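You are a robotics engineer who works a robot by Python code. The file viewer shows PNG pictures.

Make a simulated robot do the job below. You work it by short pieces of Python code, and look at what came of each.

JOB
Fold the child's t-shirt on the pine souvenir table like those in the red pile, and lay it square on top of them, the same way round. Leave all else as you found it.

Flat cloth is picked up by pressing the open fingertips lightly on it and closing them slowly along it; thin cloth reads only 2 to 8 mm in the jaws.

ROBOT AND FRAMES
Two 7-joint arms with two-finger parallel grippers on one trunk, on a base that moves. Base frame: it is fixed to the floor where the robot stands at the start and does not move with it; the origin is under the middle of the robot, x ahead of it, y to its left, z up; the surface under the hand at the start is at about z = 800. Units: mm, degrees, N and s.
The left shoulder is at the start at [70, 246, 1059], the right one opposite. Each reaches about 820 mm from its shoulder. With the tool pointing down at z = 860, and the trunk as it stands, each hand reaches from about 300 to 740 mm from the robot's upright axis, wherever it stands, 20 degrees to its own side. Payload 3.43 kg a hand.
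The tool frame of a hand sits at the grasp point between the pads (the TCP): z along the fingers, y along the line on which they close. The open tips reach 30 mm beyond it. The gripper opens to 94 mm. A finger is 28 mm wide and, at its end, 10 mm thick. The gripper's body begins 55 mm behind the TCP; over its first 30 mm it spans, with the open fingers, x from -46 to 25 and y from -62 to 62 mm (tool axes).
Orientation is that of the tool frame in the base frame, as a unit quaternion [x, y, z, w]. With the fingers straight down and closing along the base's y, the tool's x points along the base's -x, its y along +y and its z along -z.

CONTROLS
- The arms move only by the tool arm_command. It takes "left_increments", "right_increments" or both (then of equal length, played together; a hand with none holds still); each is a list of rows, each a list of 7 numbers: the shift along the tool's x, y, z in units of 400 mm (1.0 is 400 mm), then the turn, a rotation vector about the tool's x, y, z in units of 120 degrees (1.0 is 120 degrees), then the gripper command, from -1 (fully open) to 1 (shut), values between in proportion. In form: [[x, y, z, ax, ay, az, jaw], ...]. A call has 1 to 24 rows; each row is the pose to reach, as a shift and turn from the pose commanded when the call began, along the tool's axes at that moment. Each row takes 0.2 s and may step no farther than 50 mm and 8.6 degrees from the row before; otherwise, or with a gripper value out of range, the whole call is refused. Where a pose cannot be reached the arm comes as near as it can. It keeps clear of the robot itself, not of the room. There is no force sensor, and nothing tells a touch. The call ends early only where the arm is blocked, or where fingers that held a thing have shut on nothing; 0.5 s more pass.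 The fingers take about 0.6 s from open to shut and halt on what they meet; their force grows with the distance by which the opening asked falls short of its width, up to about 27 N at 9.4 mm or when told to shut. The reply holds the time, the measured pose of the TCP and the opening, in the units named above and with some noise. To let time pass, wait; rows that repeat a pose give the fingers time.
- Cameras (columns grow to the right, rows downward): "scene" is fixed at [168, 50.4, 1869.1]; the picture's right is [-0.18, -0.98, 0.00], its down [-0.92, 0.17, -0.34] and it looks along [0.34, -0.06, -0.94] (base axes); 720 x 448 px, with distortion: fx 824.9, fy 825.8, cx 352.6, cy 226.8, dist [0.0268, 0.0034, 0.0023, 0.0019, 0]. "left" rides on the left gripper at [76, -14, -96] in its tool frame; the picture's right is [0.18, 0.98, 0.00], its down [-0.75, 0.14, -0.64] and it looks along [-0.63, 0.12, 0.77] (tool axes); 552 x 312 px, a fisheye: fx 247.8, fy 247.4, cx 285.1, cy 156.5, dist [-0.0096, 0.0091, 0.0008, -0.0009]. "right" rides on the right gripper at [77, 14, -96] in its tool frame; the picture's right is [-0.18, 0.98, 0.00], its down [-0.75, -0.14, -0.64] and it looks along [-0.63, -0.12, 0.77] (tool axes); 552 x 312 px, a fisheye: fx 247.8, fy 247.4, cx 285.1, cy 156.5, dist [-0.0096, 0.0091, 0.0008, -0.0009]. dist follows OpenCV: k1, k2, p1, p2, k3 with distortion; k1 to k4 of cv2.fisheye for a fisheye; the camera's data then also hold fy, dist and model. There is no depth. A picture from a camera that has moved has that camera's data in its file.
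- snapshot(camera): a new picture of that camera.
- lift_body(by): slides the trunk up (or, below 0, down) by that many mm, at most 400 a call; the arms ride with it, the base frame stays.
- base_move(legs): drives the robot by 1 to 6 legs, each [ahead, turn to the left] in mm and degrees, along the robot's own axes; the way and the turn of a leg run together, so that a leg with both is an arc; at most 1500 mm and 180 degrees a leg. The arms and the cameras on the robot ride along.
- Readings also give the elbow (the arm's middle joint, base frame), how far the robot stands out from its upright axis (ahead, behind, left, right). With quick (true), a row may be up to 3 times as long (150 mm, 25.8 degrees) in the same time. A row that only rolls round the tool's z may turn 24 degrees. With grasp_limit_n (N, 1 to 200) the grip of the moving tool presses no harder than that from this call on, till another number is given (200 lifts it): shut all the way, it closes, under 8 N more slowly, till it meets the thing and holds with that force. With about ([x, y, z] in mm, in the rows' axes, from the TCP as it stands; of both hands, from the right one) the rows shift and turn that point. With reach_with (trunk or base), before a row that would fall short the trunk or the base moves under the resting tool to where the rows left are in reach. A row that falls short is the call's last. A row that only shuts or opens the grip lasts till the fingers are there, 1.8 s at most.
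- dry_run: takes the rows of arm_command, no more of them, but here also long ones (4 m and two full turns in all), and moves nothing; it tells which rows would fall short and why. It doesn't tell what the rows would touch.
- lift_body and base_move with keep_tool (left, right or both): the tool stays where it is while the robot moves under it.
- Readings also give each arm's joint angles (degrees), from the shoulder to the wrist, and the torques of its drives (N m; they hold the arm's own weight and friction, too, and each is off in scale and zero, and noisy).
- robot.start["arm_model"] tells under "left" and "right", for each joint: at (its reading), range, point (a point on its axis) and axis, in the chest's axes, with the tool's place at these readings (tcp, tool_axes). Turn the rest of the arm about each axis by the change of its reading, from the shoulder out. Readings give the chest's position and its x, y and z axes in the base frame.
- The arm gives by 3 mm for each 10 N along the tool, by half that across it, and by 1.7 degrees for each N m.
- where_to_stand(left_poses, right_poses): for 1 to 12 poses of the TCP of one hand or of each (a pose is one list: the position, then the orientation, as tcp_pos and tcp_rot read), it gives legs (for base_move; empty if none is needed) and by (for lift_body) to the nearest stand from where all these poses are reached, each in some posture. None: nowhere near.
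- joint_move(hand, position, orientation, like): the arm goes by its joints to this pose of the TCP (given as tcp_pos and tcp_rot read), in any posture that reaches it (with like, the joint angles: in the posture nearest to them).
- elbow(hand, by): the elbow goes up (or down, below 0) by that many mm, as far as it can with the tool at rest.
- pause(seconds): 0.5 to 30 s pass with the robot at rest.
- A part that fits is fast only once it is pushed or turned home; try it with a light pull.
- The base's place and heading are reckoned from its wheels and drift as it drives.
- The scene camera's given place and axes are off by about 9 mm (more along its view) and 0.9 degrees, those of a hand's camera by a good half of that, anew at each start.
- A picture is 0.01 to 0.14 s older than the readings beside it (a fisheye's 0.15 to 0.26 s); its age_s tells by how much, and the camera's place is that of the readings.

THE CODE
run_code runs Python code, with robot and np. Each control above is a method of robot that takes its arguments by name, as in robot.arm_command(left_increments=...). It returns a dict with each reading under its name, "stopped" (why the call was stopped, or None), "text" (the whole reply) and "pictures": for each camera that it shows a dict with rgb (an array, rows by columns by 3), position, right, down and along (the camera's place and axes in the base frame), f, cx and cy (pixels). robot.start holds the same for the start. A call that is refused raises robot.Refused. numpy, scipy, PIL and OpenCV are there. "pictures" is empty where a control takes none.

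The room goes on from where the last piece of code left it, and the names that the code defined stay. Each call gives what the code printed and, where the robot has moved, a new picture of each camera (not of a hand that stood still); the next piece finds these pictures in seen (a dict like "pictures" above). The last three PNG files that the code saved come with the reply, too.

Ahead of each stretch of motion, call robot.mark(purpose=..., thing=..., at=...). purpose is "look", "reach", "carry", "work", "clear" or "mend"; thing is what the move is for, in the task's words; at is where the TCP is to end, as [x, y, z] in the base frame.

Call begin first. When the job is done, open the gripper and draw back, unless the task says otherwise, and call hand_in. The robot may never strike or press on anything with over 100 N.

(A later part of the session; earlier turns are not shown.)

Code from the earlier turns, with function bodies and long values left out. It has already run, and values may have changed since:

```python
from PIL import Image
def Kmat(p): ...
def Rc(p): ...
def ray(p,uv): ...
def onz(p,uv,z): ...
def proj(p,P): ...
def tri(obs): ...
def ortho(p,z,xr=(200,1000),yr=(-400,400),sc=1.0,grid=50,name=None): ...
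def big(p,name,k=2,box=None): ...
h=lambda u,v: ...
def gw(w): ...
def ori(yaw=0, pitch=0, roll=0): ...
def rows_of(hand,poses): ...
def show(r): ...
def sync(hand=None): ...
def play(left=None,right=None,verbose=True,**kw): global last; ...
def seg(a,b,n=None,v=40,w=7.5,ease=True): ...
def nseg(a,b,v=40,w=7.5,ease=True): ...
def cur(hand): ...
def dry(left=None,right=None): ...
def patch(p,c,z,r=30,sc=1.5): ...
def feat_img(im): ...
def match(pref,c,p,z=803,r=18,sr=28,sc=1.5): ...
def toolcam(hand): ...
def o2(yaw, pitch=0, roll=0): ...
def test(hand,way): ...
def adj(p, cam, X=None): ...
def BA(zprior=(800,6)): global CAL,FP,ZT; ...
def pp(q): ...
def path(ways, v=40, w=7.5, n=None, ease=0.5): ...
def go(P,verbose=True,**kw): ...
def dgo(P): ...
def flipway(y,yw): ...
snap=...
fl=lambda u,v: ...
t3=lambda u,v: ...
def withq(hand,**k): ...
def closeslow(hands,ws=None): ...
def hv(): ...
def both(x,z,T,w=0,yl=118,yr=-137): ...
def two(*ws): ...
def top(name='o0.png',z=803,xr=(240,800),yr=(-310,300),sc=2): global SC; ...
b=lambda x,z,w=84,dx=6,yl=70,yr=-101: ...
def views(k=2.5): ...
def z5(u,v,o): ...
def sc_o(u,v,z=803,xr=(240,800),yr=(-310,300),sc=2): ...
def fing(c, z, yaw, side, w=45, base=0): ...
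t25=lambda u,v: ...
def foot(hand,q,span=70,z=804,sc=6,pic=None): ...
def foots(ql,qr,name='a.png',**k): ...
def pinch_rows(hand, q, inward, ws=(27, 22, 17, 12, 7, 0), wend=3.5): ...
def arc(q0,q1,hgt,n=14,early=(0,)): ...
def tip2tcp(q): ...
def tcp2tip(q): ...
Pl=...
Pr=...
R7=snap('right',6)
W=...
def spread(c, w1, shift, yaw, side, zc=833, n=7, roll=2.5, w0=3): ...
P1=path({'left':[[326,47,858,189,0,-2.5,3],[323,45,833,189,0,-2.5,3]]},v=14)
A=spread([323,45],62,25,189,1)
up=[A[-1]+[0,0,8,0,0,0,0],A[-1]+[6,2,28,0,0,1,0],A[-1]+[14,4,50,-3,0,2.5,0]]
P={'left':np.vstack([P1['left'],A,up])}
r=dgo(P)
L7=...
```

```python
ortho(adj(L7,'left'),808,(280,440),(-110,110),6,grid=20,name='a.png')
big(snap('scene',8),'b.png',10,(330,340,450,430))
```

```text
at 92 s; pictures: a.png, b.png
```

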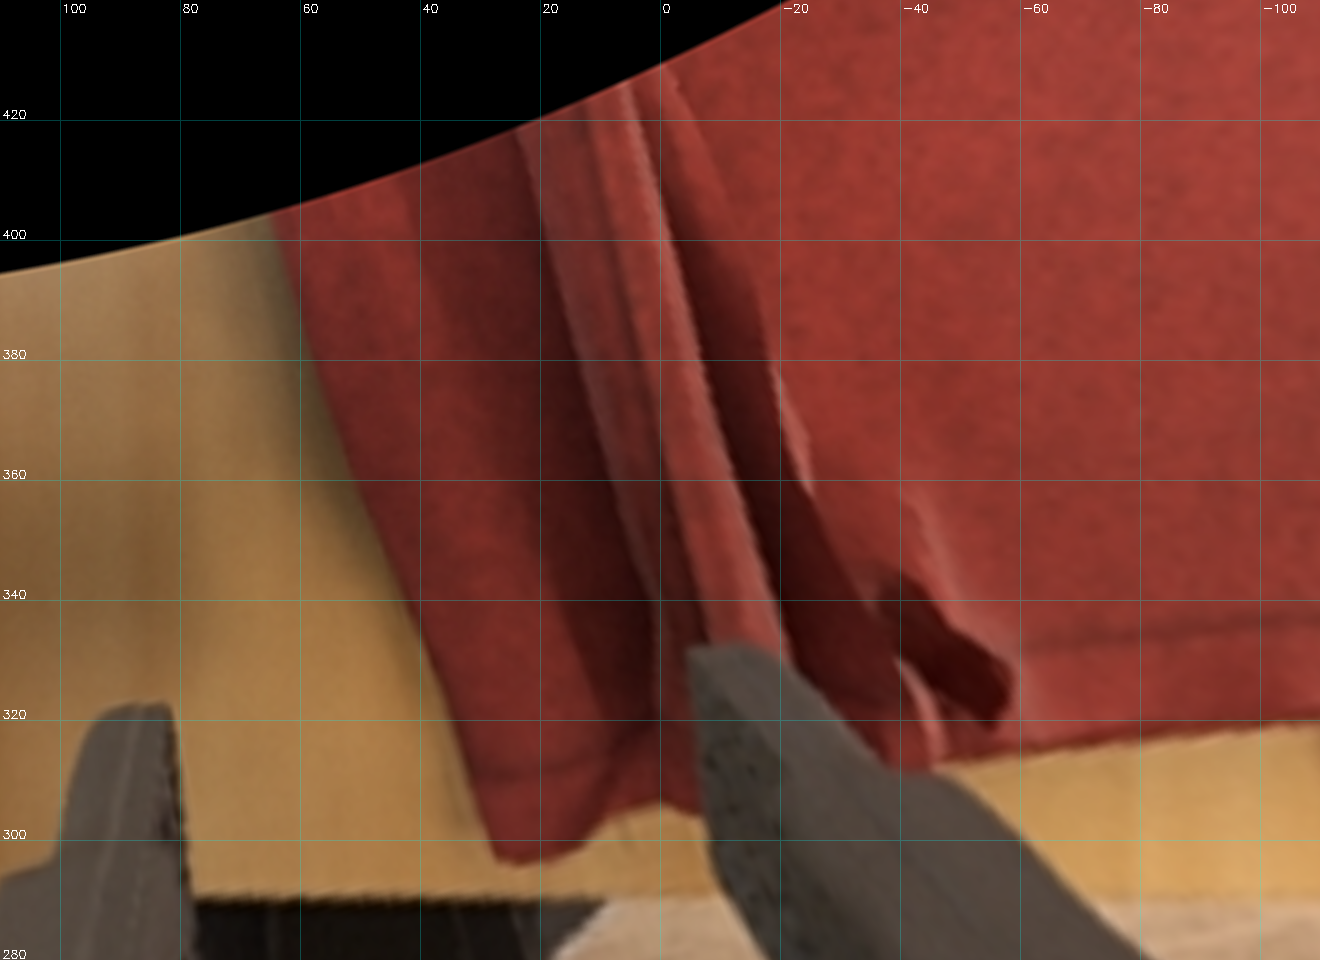

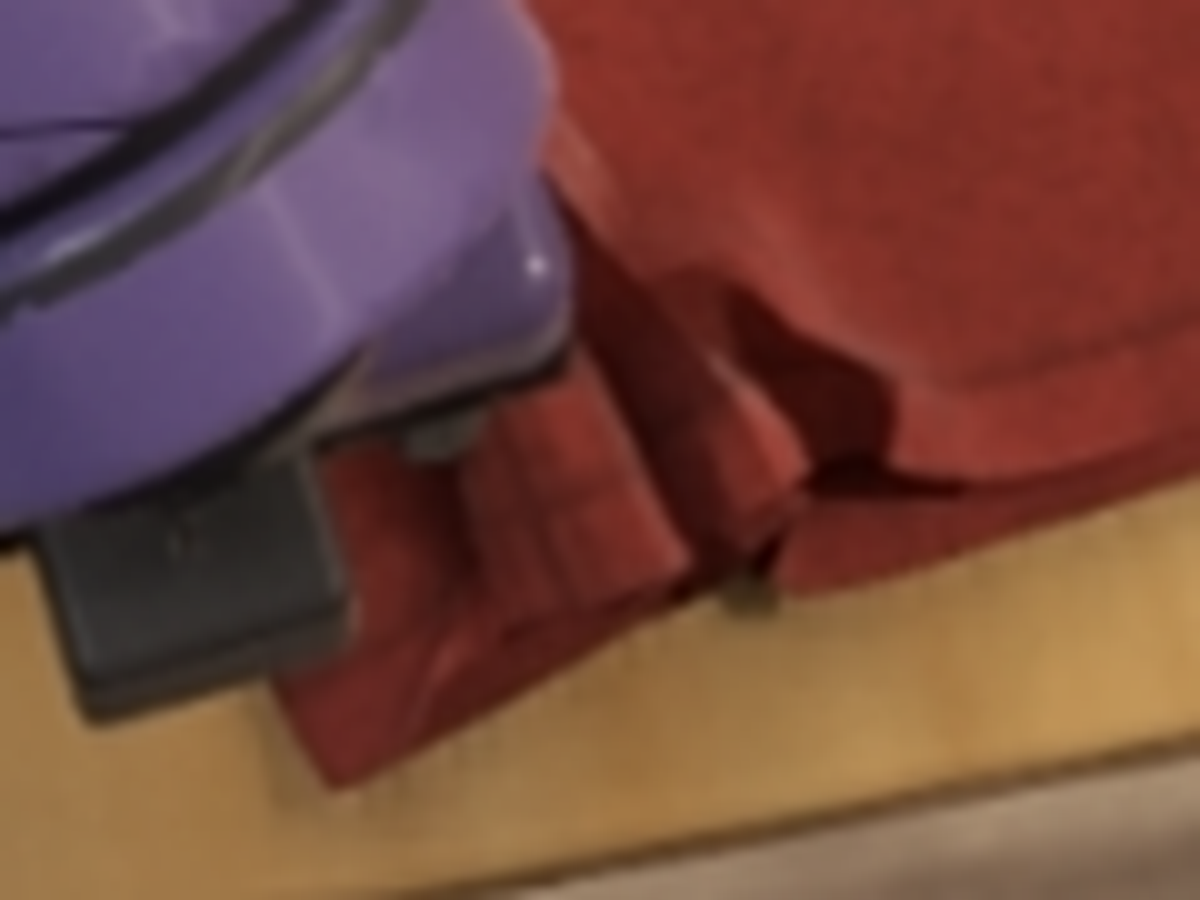

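```python
P1=path({'left':[[328,27,860,196,0,0,3],[326,23,840,197,0,0,0],[326,23,833.5,197,0,0,0]],'right':[[360,-155,872,5,0,0,20],[348,-148,840,5,0,0,20],[347,-148,830.5,5,0,0,20]]},v=26)
P2={'left':np.array([[326+4*t,23+25*t,833.5,197-5*t,0,0,0] for t in(.15,.4,.7,1)]),'right':np.array([P1['right'][-1]]*4)}
P={k:np.vstack([P1[k],P2[k]]) for k in P1}
r=dgo(P)
def hems():
    a=ortho(adj(snap('left'),'left'),808,(280,420),(-130,130),5,grid=20); b=ortho(adj(snap('right'),'right'),808,(280,420),(-130,130),5,grid=20)
    Image.fromarray(np.vstack([a,b])).save('a.png')
if 'every row' in r['text']:
    robot.mark(purpose='mend',thing="pull the pleats out of the hem of the child's t-shirt",at=[332,70,833])
    go(P); hems(); top()
```

```text
every row is in reach
t 94.4 stopped None
  left [328.9, 47.0, 834.4] err [-1.1 -1.   0.9] rot err 0.3 w 0.0 q [113.2, 27.8, 64.5, 128.3, 75.7, 78.5, 84.1] tq [12.04, 0.47, 5.08, -1.06, 0.01, 0.14, 0.02] elb [322.0, 358.0, 1153.0]
  right [346.9, -147.8, 832.8] err [-0.1  0.2  2.3] rot err 0.5 w 20.2 q [136.5, 36.6, 38.1, 135.3, -58.2, -61.4, 88.0] tq [8.17, -2.15, 4.43, -1.59, 0.27, 0.35, 0.11] elb [254.0, -404.0, 1219.0]
  base [2.1, 0.2, 0.1] chest [-0.4, 0.1, 1058.9]
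at 94 s; pictures: scene, right, left, a.png, o0.png
```

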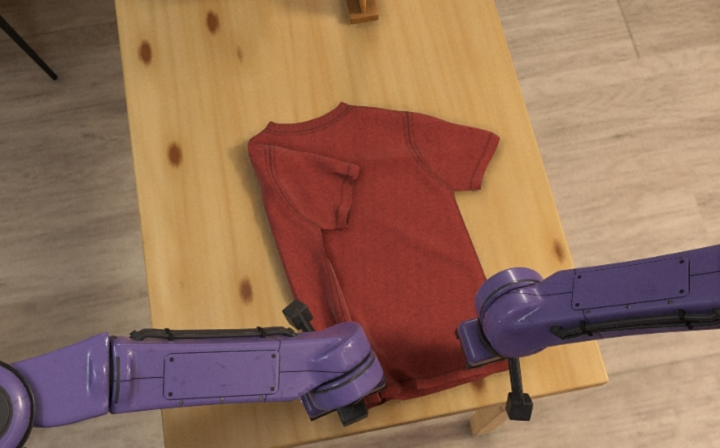

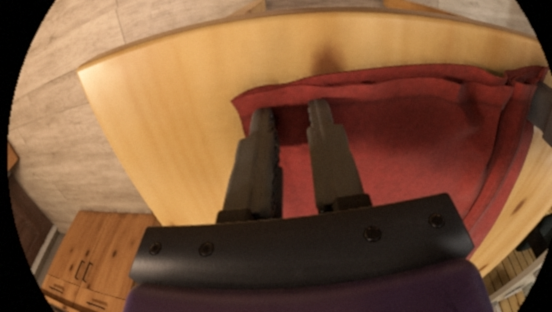

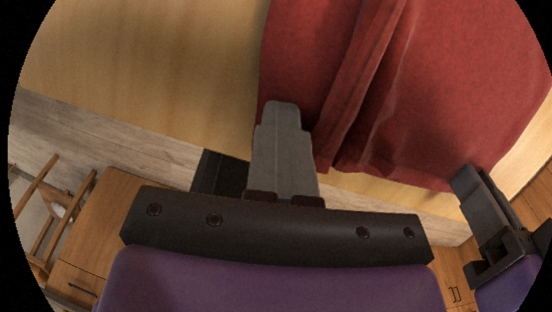

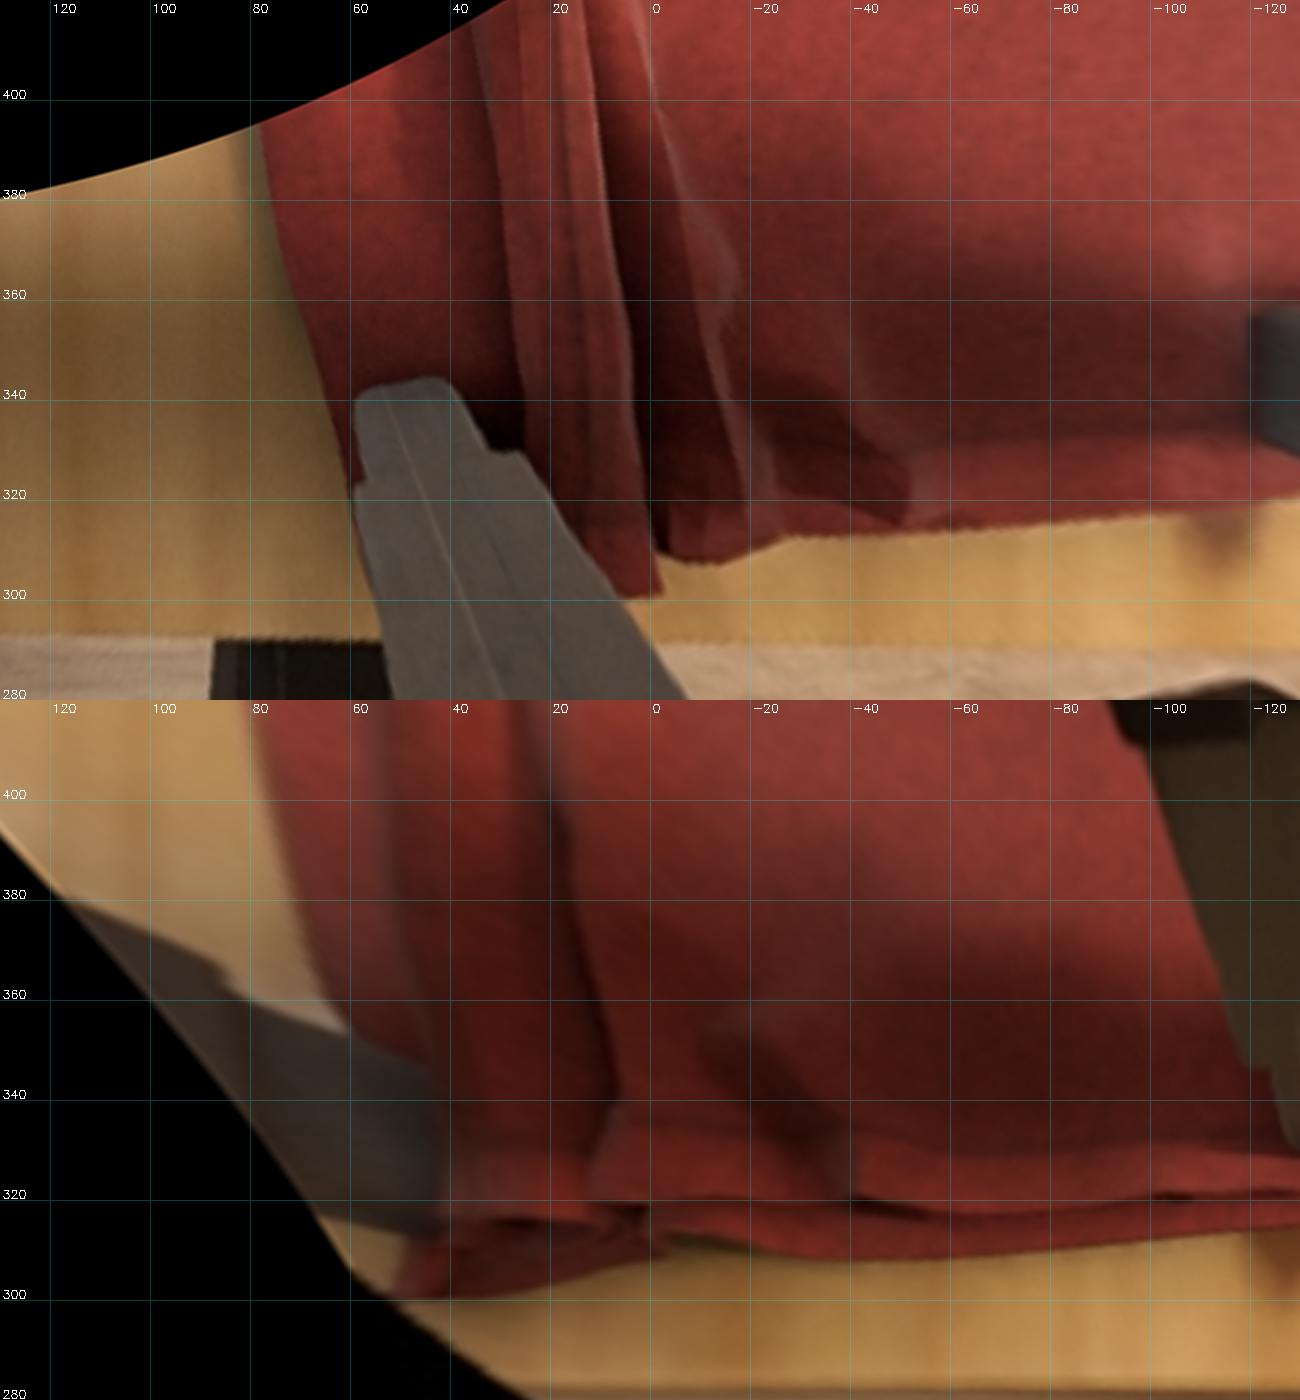

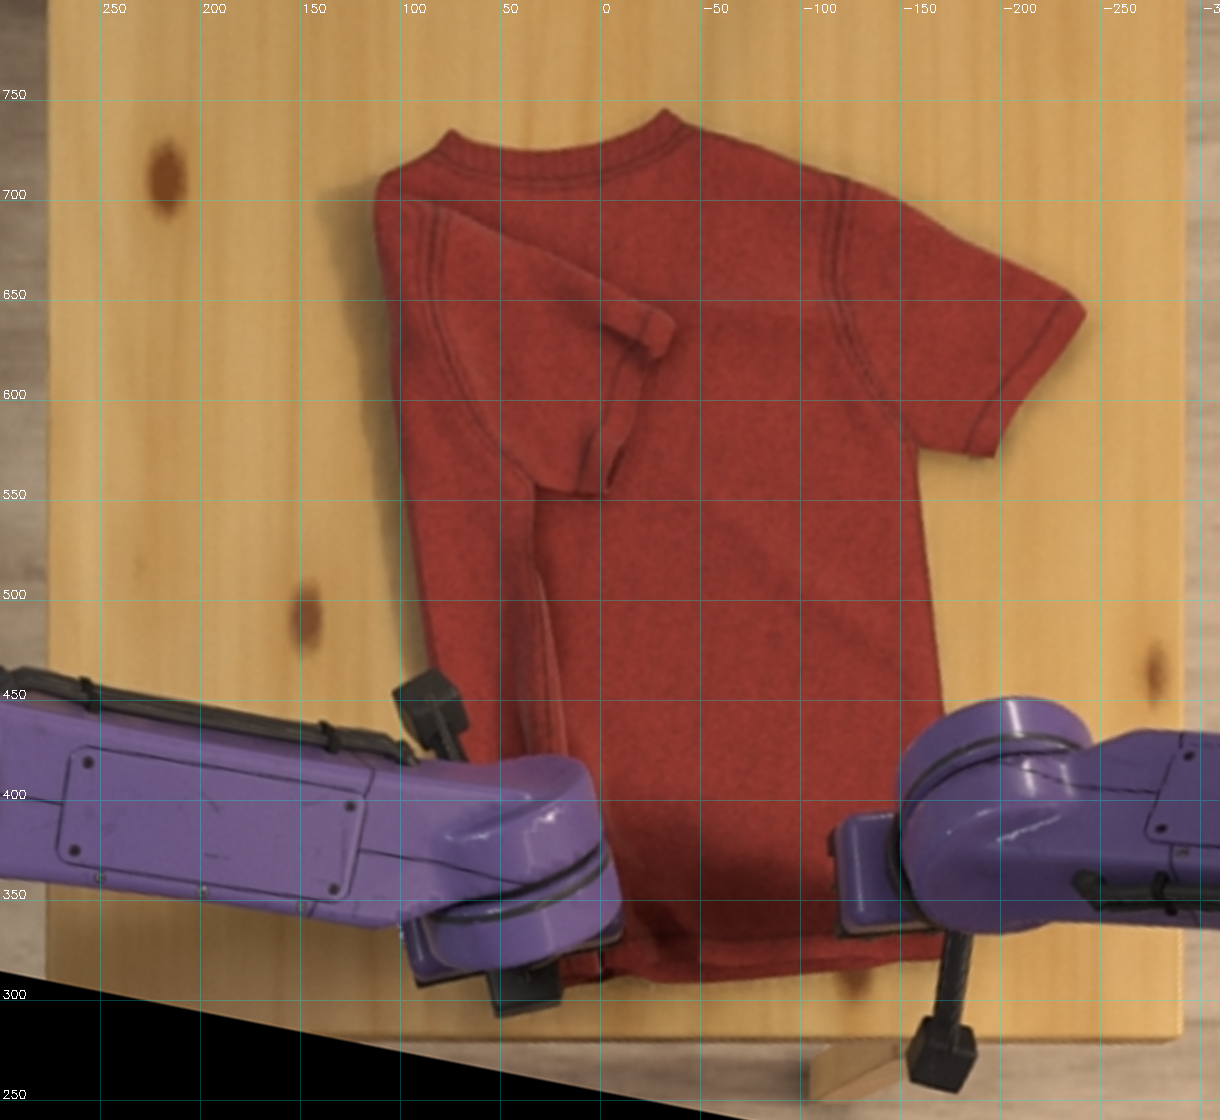

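```python
P={'left':np.array([[330+3*t,48+30*t,833,192-6*t,0,0,0] for t in(.15,.38,.62,.85,1)])}
go(P); hems(); Image.fromarray(snap('right')['rgb'][::-1,::-1]).crop((0,130,330,290)).resize((1650,800),Image.BICUBIC).save('b.png'); top()
```

```text
t 95.9 stopped None
  left [332.2, 77.5, 834.1] err [-0.8 -0.5  1.1] rot err 0.3 w 0.0 q [115.4, 33.9, 61.3, 131.5, 75.3, 77.9, 74.6] tq [11.9, 0.3, 5.06, -0.94, -0.05, 0.24, 0.0] elb [306.1, 386.0, 1155.0]
  right [346.8, -147.7, 832.8] err [-0.2  0.3  2.3] rot err 0.4 w 20.3 q [136.5, 36.6, 38.1, 135.3, -58.1, -61.4, 88.0] tq [8.18, -2.02, 4.3, -2.04, 0.15, 0.2, 0.08] elb [254.0, -404.0, 1219.0]
  base [2.1, 0.2, 0.1] chest [-0.3, -0.1, 1058.9]
at 96 s; pictures: scene, left, a.png, b.png, o0.png
```

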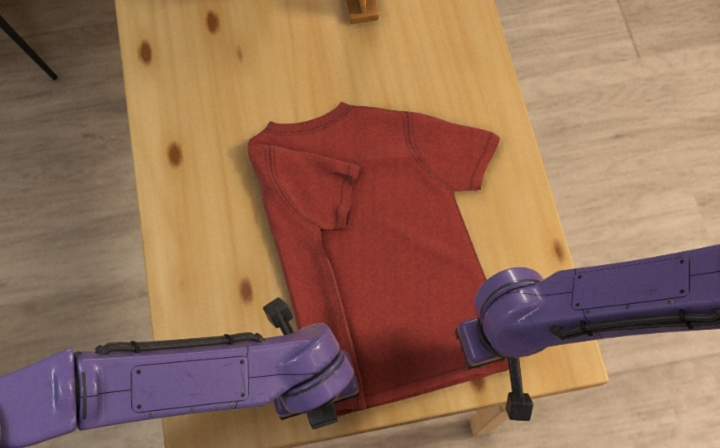

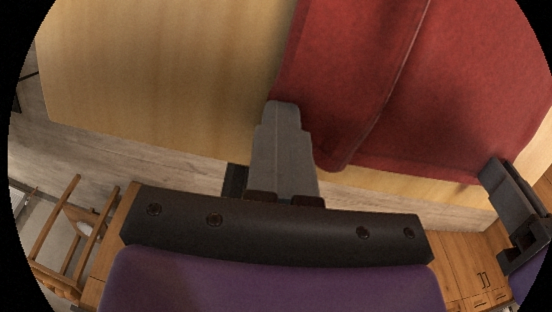

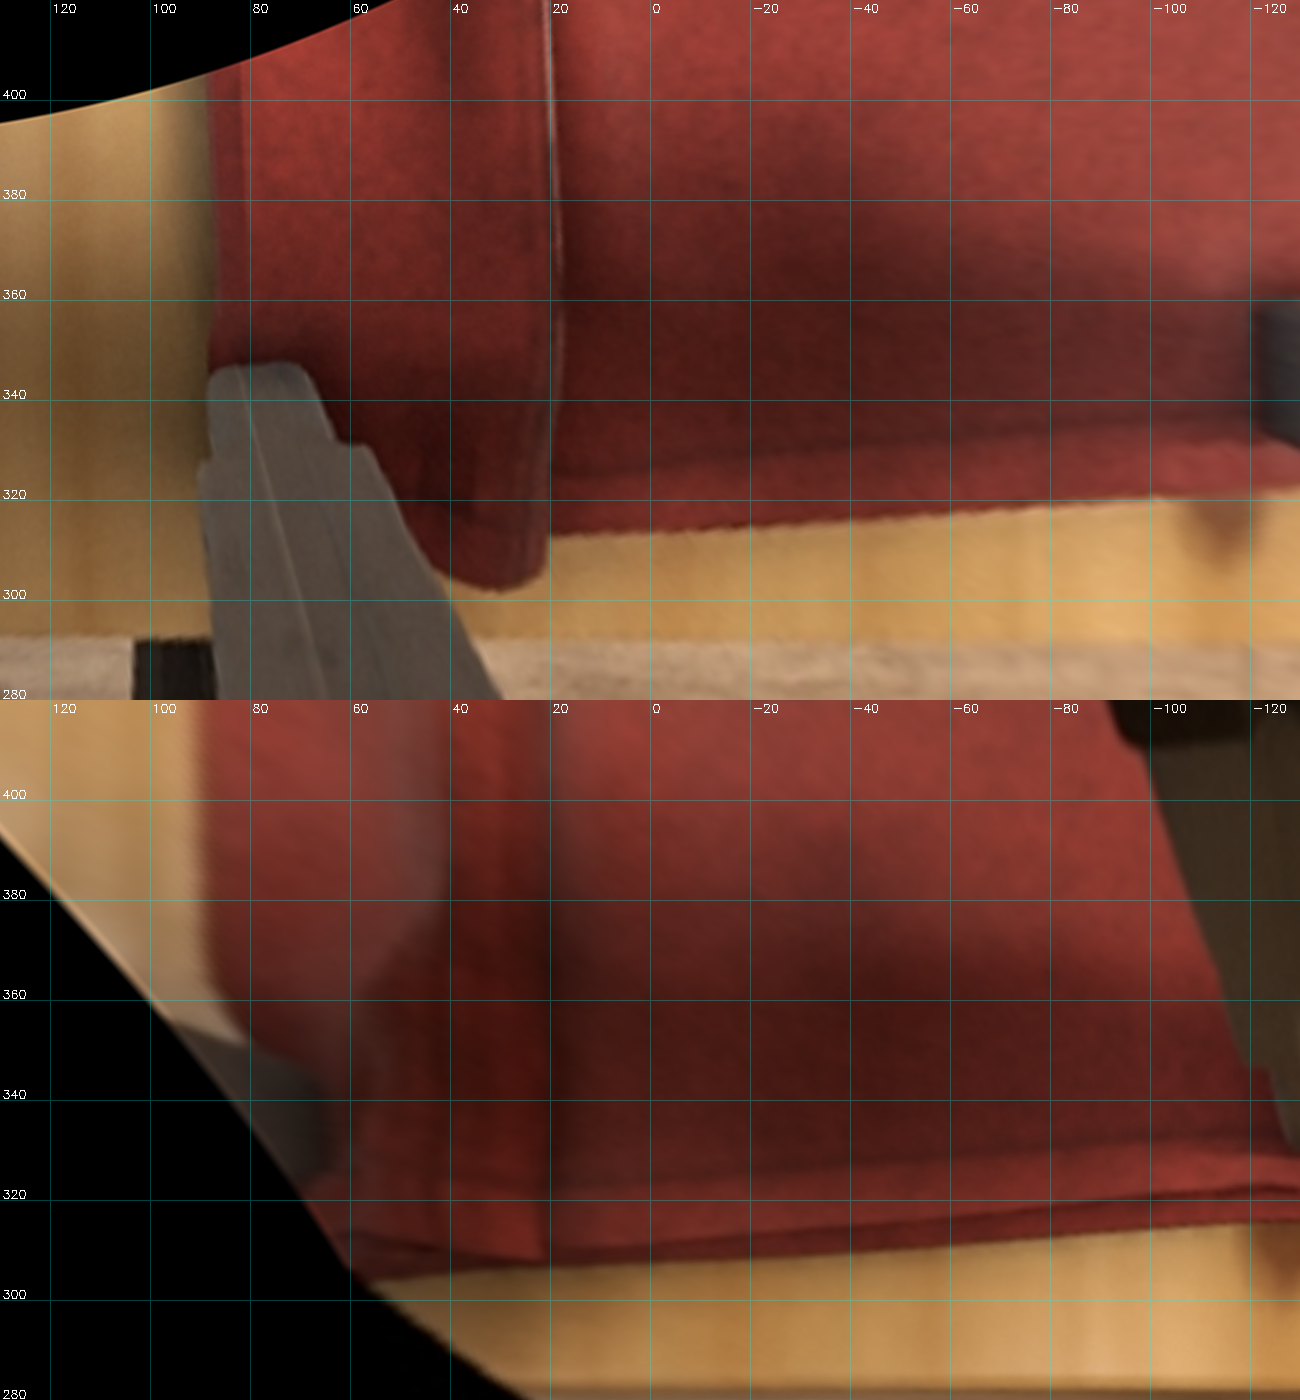

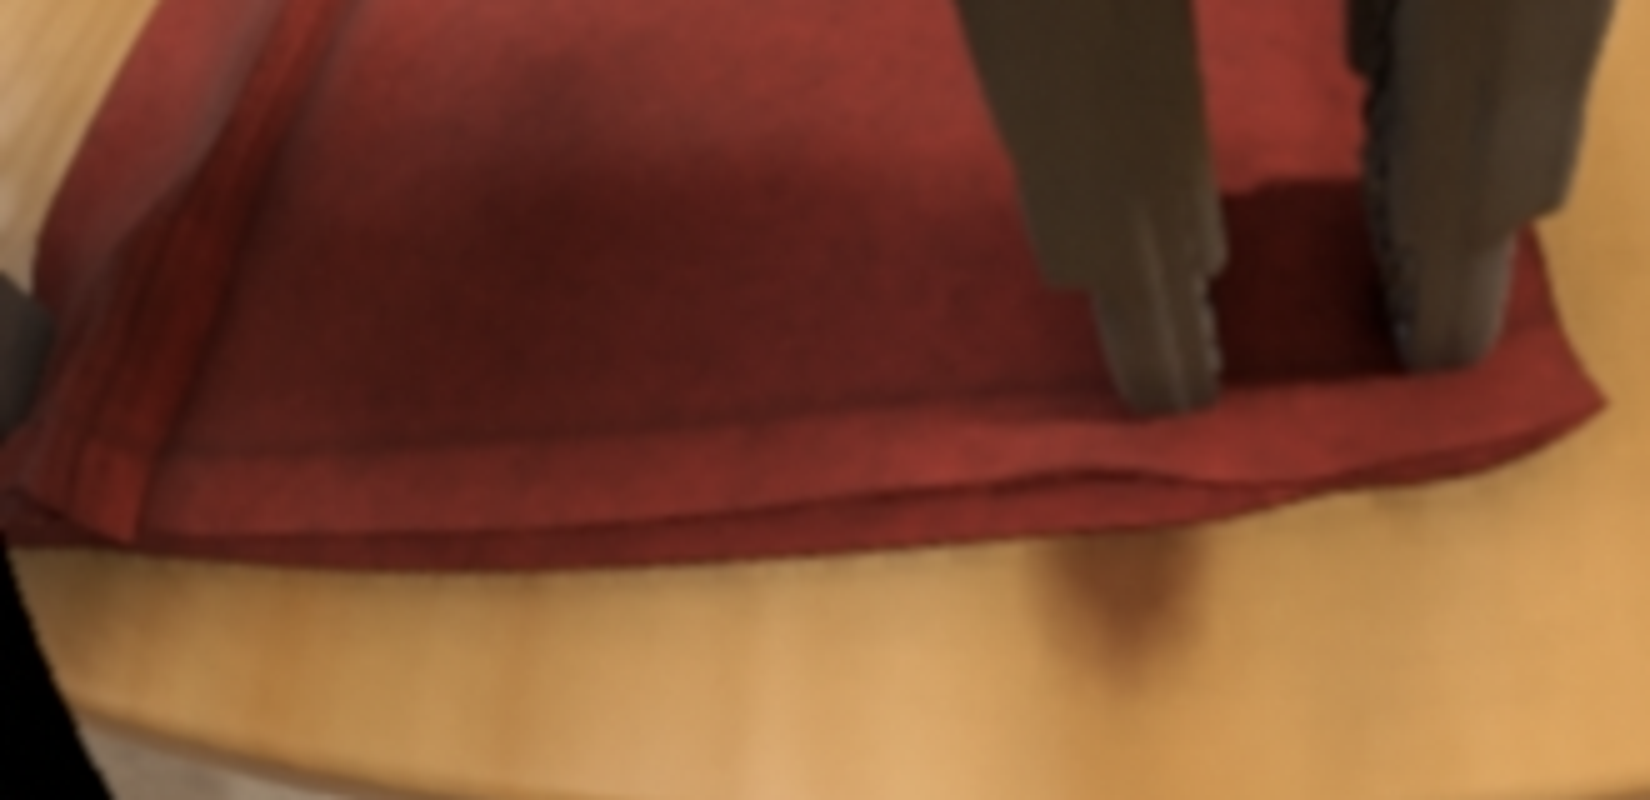

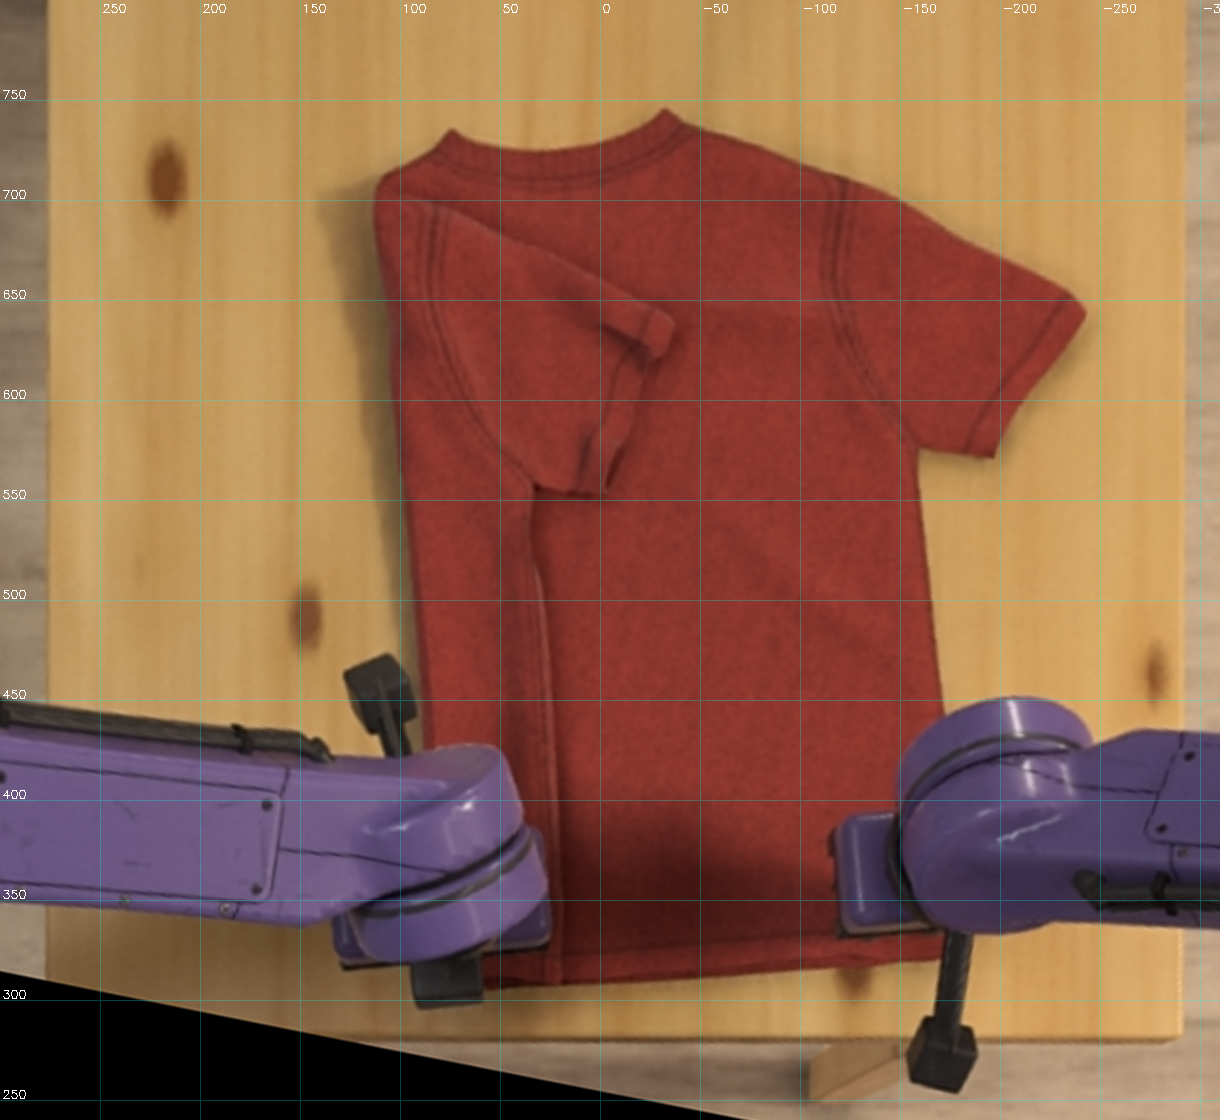

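```python
W={'left':[[333,77,852,186,0,0,4],[338,0,885,185,0,0,20],[346,-130,880,185,0,3,26],[348,-168,857,185,0,5,26]],
   'right':[[350,-149,850,5,0,0,20],[480,-195,885,5,7,0,28],[620,-220,878,4,13,0,30],[644,-220,858,4,14,0,30]]}
P=path(W,v=38)
def farc(hand,tip0,yf,r1,z1,x1,yaw,pitch,roll0,roll1,side,n=15,ktop=None):
    # swing the fingertips about the fold line y=yf; side=+1 if the flap starts on the +y side
    r0=abs(tip0[1]-yf); out=[]; th1=180-np.degrees(np.arcsin((z1-806)/r1))
    for t in np.linspace(0,1,n+1)[1:]:
        u=0.6*t+0.4*(0.5-0.5*np.cos(np.pi*t)); th=th1*u; a=np.radians(th)
        rr=np.interp(th,[0,50,90,130,180],[r0,r0-0.2*(r0-ktop),ktop,r1+0.2*(ktop-r1),r1])
        f=(1-np.cos(a))/2
        out.append(tip2tcp([tip0[0]+(x1-tip0[0])*f,yf+side*rr*np.cos(a),tip0[2]+(806-tip0[2])*min(1,3*u)+rr*np.sin(a),yaw,pitch,roll0+(roll1-roll0)*u,0]))
    return np.array(out)
AL=farc('left',[348,-158,803],-104,48,814,341,185,0,5,-45,-1,ktop=44); AR=farc('right',[651,-206,806],-83,104,826,636,4,14,0,-20,-1,ktop=108)
print(len(P['left']))
r=dgo({'left':np.vstack([P['left'],AL[1::2],AL[-1]]),'right':np.vstack([P['right'],AR[1::2],AR[-1]])})
if 'every row' in r['text']:
    robot.mark(purpose='reach',thing="right sleeve and hem corner of the child's t-shirt",at=[644,-220,832])
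    go(P); top(); foots([348,-171,830,185,0,5,26],[644,-220,832,4,14,0,30])
```

```text
11
every row is in reach
t 98.6 stopped None
  left [347.6, -167.9, 857.4] err [-0.4  0.1  0.4] rot err 0.4 w 27.0 q [110.3, -16.8, 72.4, 81.2, 87.3, 91.1, 69.0] tq [12.7, 3.73, 6.89, -3.58, -0.11, -0.05, 0.08] elb [325.0, 135.0, 1144.0]
  right [644.2, -220.8, 858.0] err [ 0.2 -0.8  0. ] rot err 0.2 w 28.3 q [115.1, 29.0, 46.6, 75.8, -49.8, -66.9, 50.6] tq [17.43, -1.88, 6.89, -5.08, -0.26, 0.3, 0.12] elb [317.0, -368.0, 1152.0]
  base [2.1, 0.2, 0.1] chest [0.1, -0.1, 1058.3]
at 99 s; pictures: scene, right, left, o0.png, a.png
```

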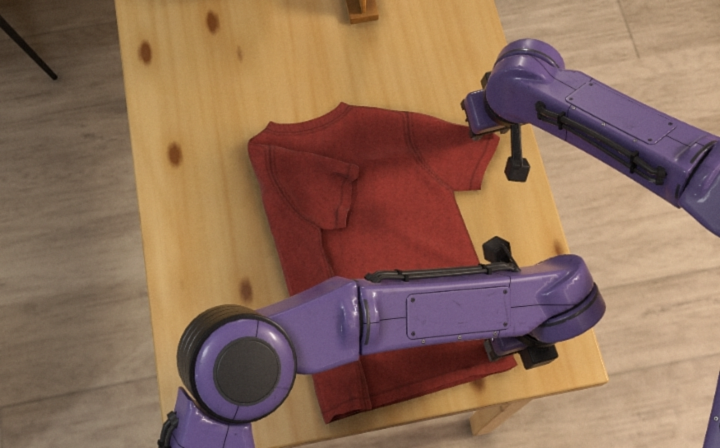

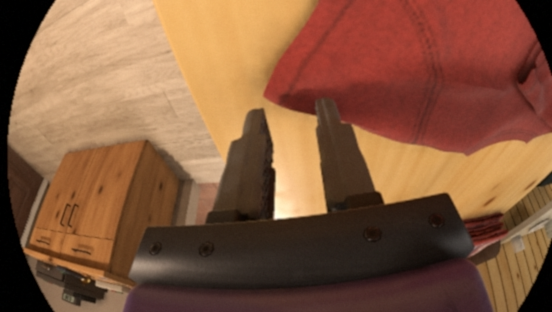

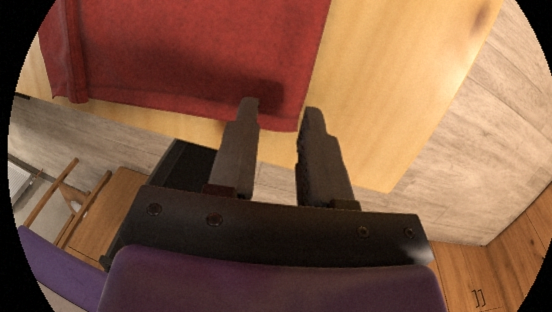

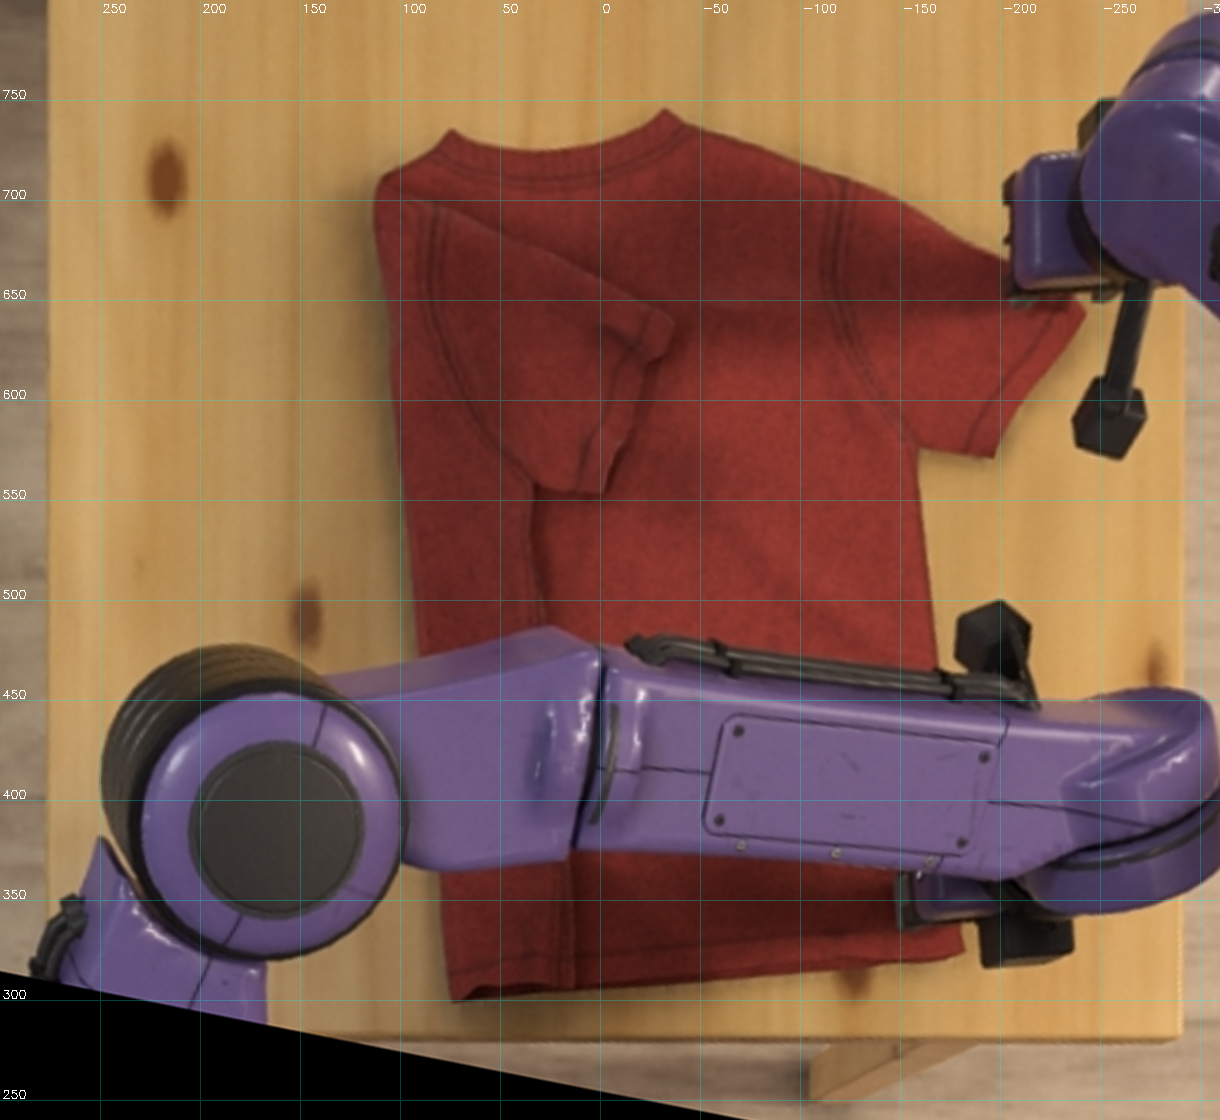

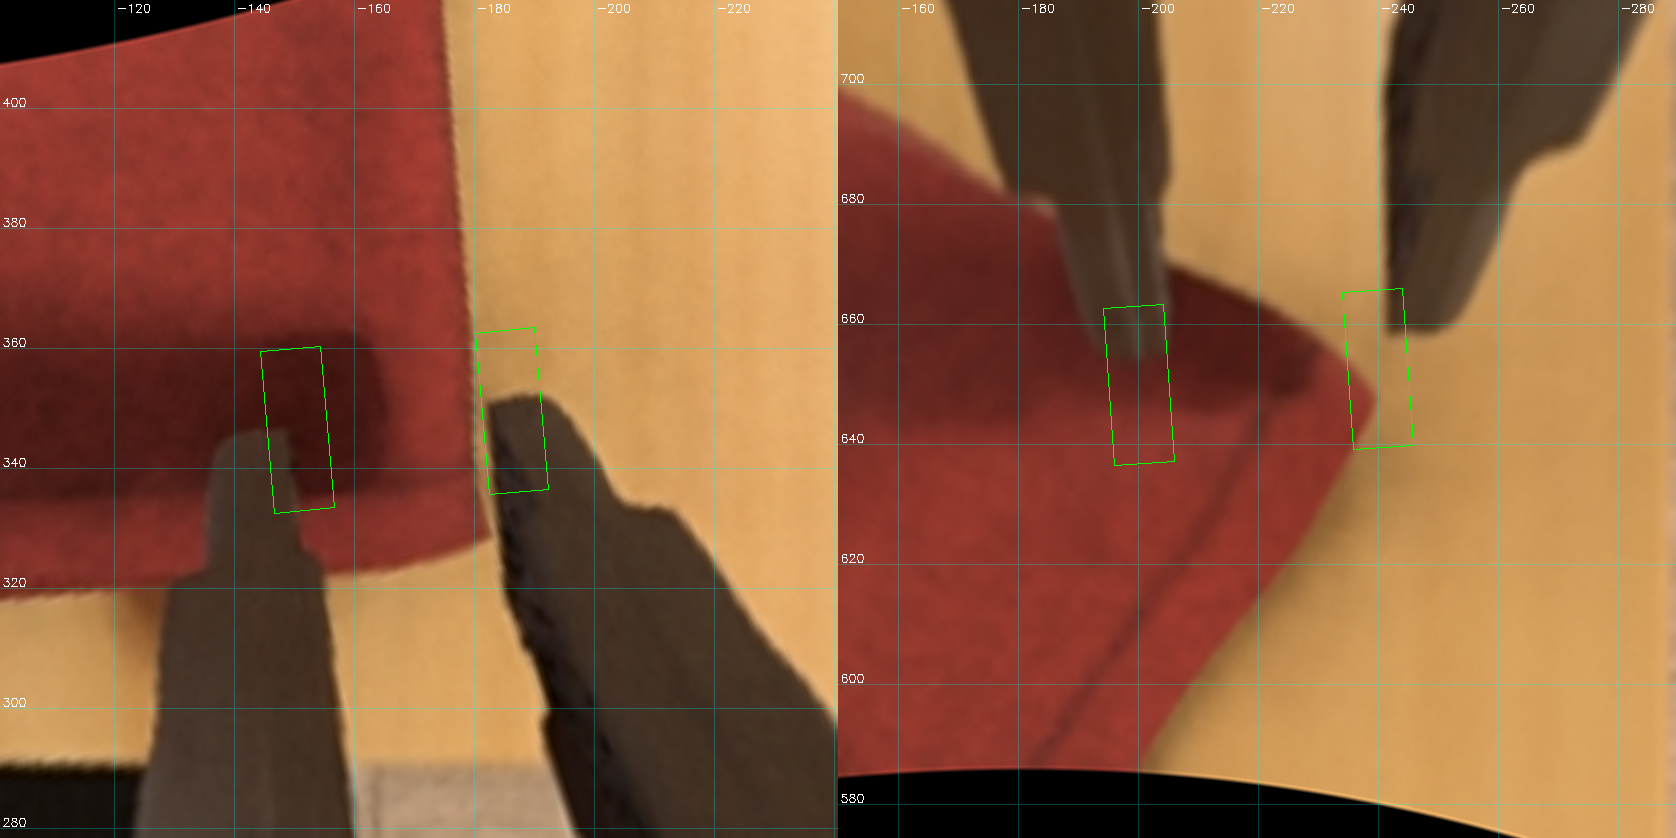

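```python
ql=[346,-169.5,829.5,185,0,3,26]; qr=[646,-216,832.5,4,14,0,30]
P1=path({'left':[ql],'right':[qr]},v=11,ease=0)
inw=np.array([-0.08,1])
P={'left':np.vstack([P1['left'],pinch_rows('left',ql,inw,ws=(22.5,19,15.5,12,6,0))]),'right':np.vstack([P1['right'],pinch_rows('right',qr,inw,ws=(25.5,21,16.5,12,6,0))])}
robot.mark(purpose='work',thing="pinch the right sleeve and hem corner of the child's t-shirt",at=[645,-203,832])
go(P); hv()
```

```text
t 100.9 stopped None
  left [344.2, -159.4, 832.3] err [-0.9 -1.2  2.8] rot err 0.2 w 4.5 q [107.2, -14.0, 71.2, 85.6, 85.0, 85.7, 73.2] tq [11.44, 2.02, 3.99, -1.79, 0.01, 0.21, 0.0] elb [335.0, 149.0, 1130.0]
  right [644.5, -203.4, 835.1] err [-0.4 -0.7  2.6] rot err 0.3 w 2.0 q [112.9, 25.8, 45.3, 74.8, -51.1, -63.3, 51.8] tq [14.56, -2.23, 5.9, -3.67, 0.15, 0.42, 0.12] elb [327.0, -353.0, 1144.0]
  base [2.1, 0.2, 0.1] chest [-1.1, -0.1, 1058.4]
at 101 s; pictures: scene, right, left, a.png, b.png
```

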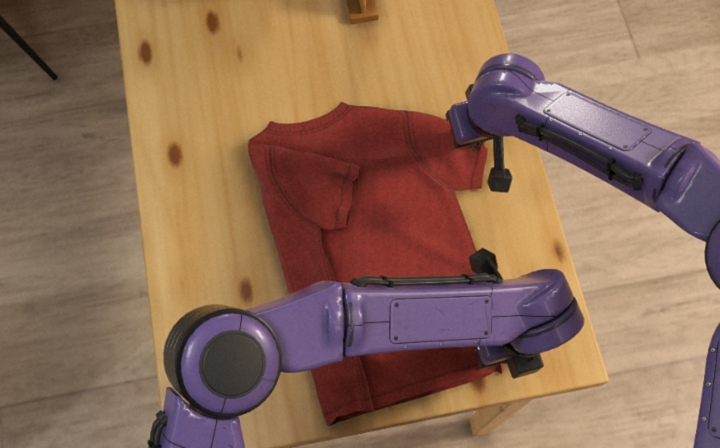

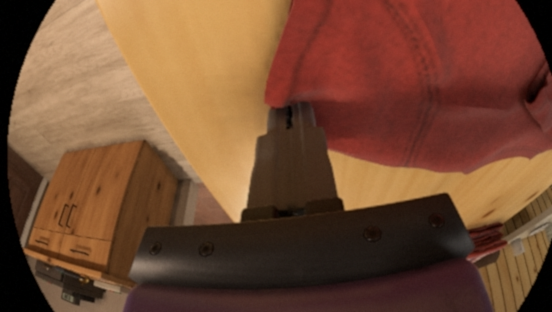

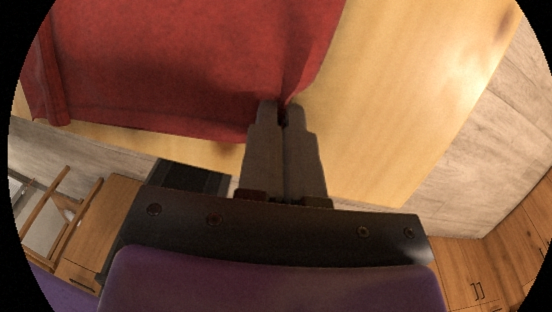

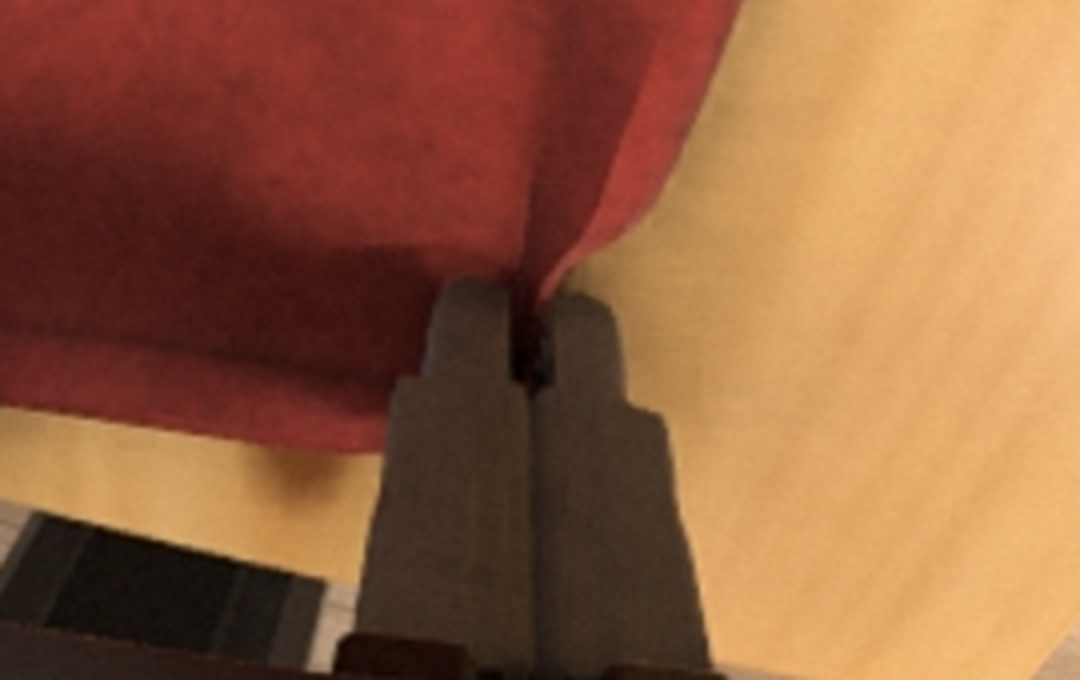

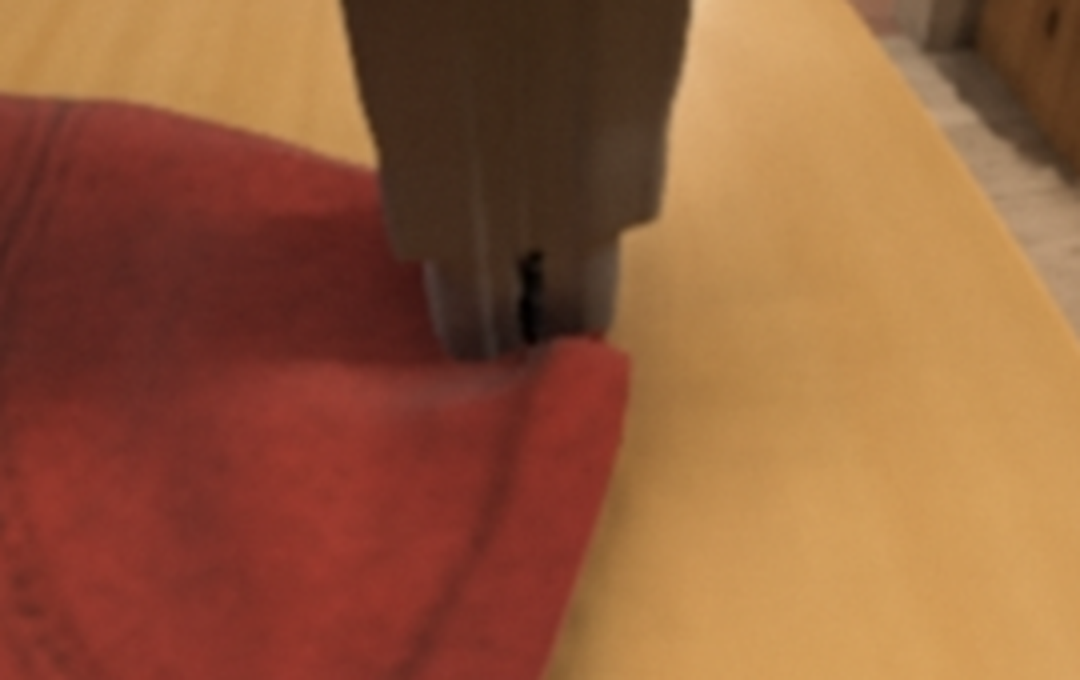

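```python
tl=tcp2tip(withq('left',z=832.3)); tr=tcp2tip(withq('right',z=835.1)); print(tl,tr)
AL=farc('left',tl[:3],-112.5,39,815,339,185,0,3,-42,-1,n=16,ktop=37); AR=farc('right',tr[:3],-85,102,826,636,4,14,0,-20,-1,n=16,ktop=106)
robot.mark(purpose='work',thing="fold the right side of the child's t-shirt over its back",at=AR[-1][:3].round().tolist())
go({'left':AL[:5],'right':AR[:5]}); hv()
```

```text
[ 345.1        -156.67992131  802.34111396  185.            0.
    3.            0.        ] [ 652.19765687 -202.75        805.99112821    4.           14.
    0.            0.        ]
t 102.7 stopped None
  left [344.3, -137.5, 866.3] err [ 0.1 -0.2  0.5] rot err 0.2 w 4.3 q [107.2, 0.4, 76.4, 100.3, 82.8, 76.4, 79.6] tq [12.72, 1.89, 7.93, -2.6, -0.02, -0.21, -0.01] elb [349.0, 219.0, 1137.0]
  right [642.3, -161.5, 918.8] err [-0.1 -0.  -0.2] rot err 0.2 w 2.0 q [120.5, 18.8, 47.6, 72.7, -43.6, -77.3, 60.2] tq [17.5, 0.0, 6.8, -6.11, -0.39, 0.03, 0.12] elb [322.0, -319.0, 1184.0]
  base [2.1, 0.2, 0.1] chest [0.2, -0.4, 1058.3]
at 103 s; pictures: scene, right, left, a.png, b.png
```

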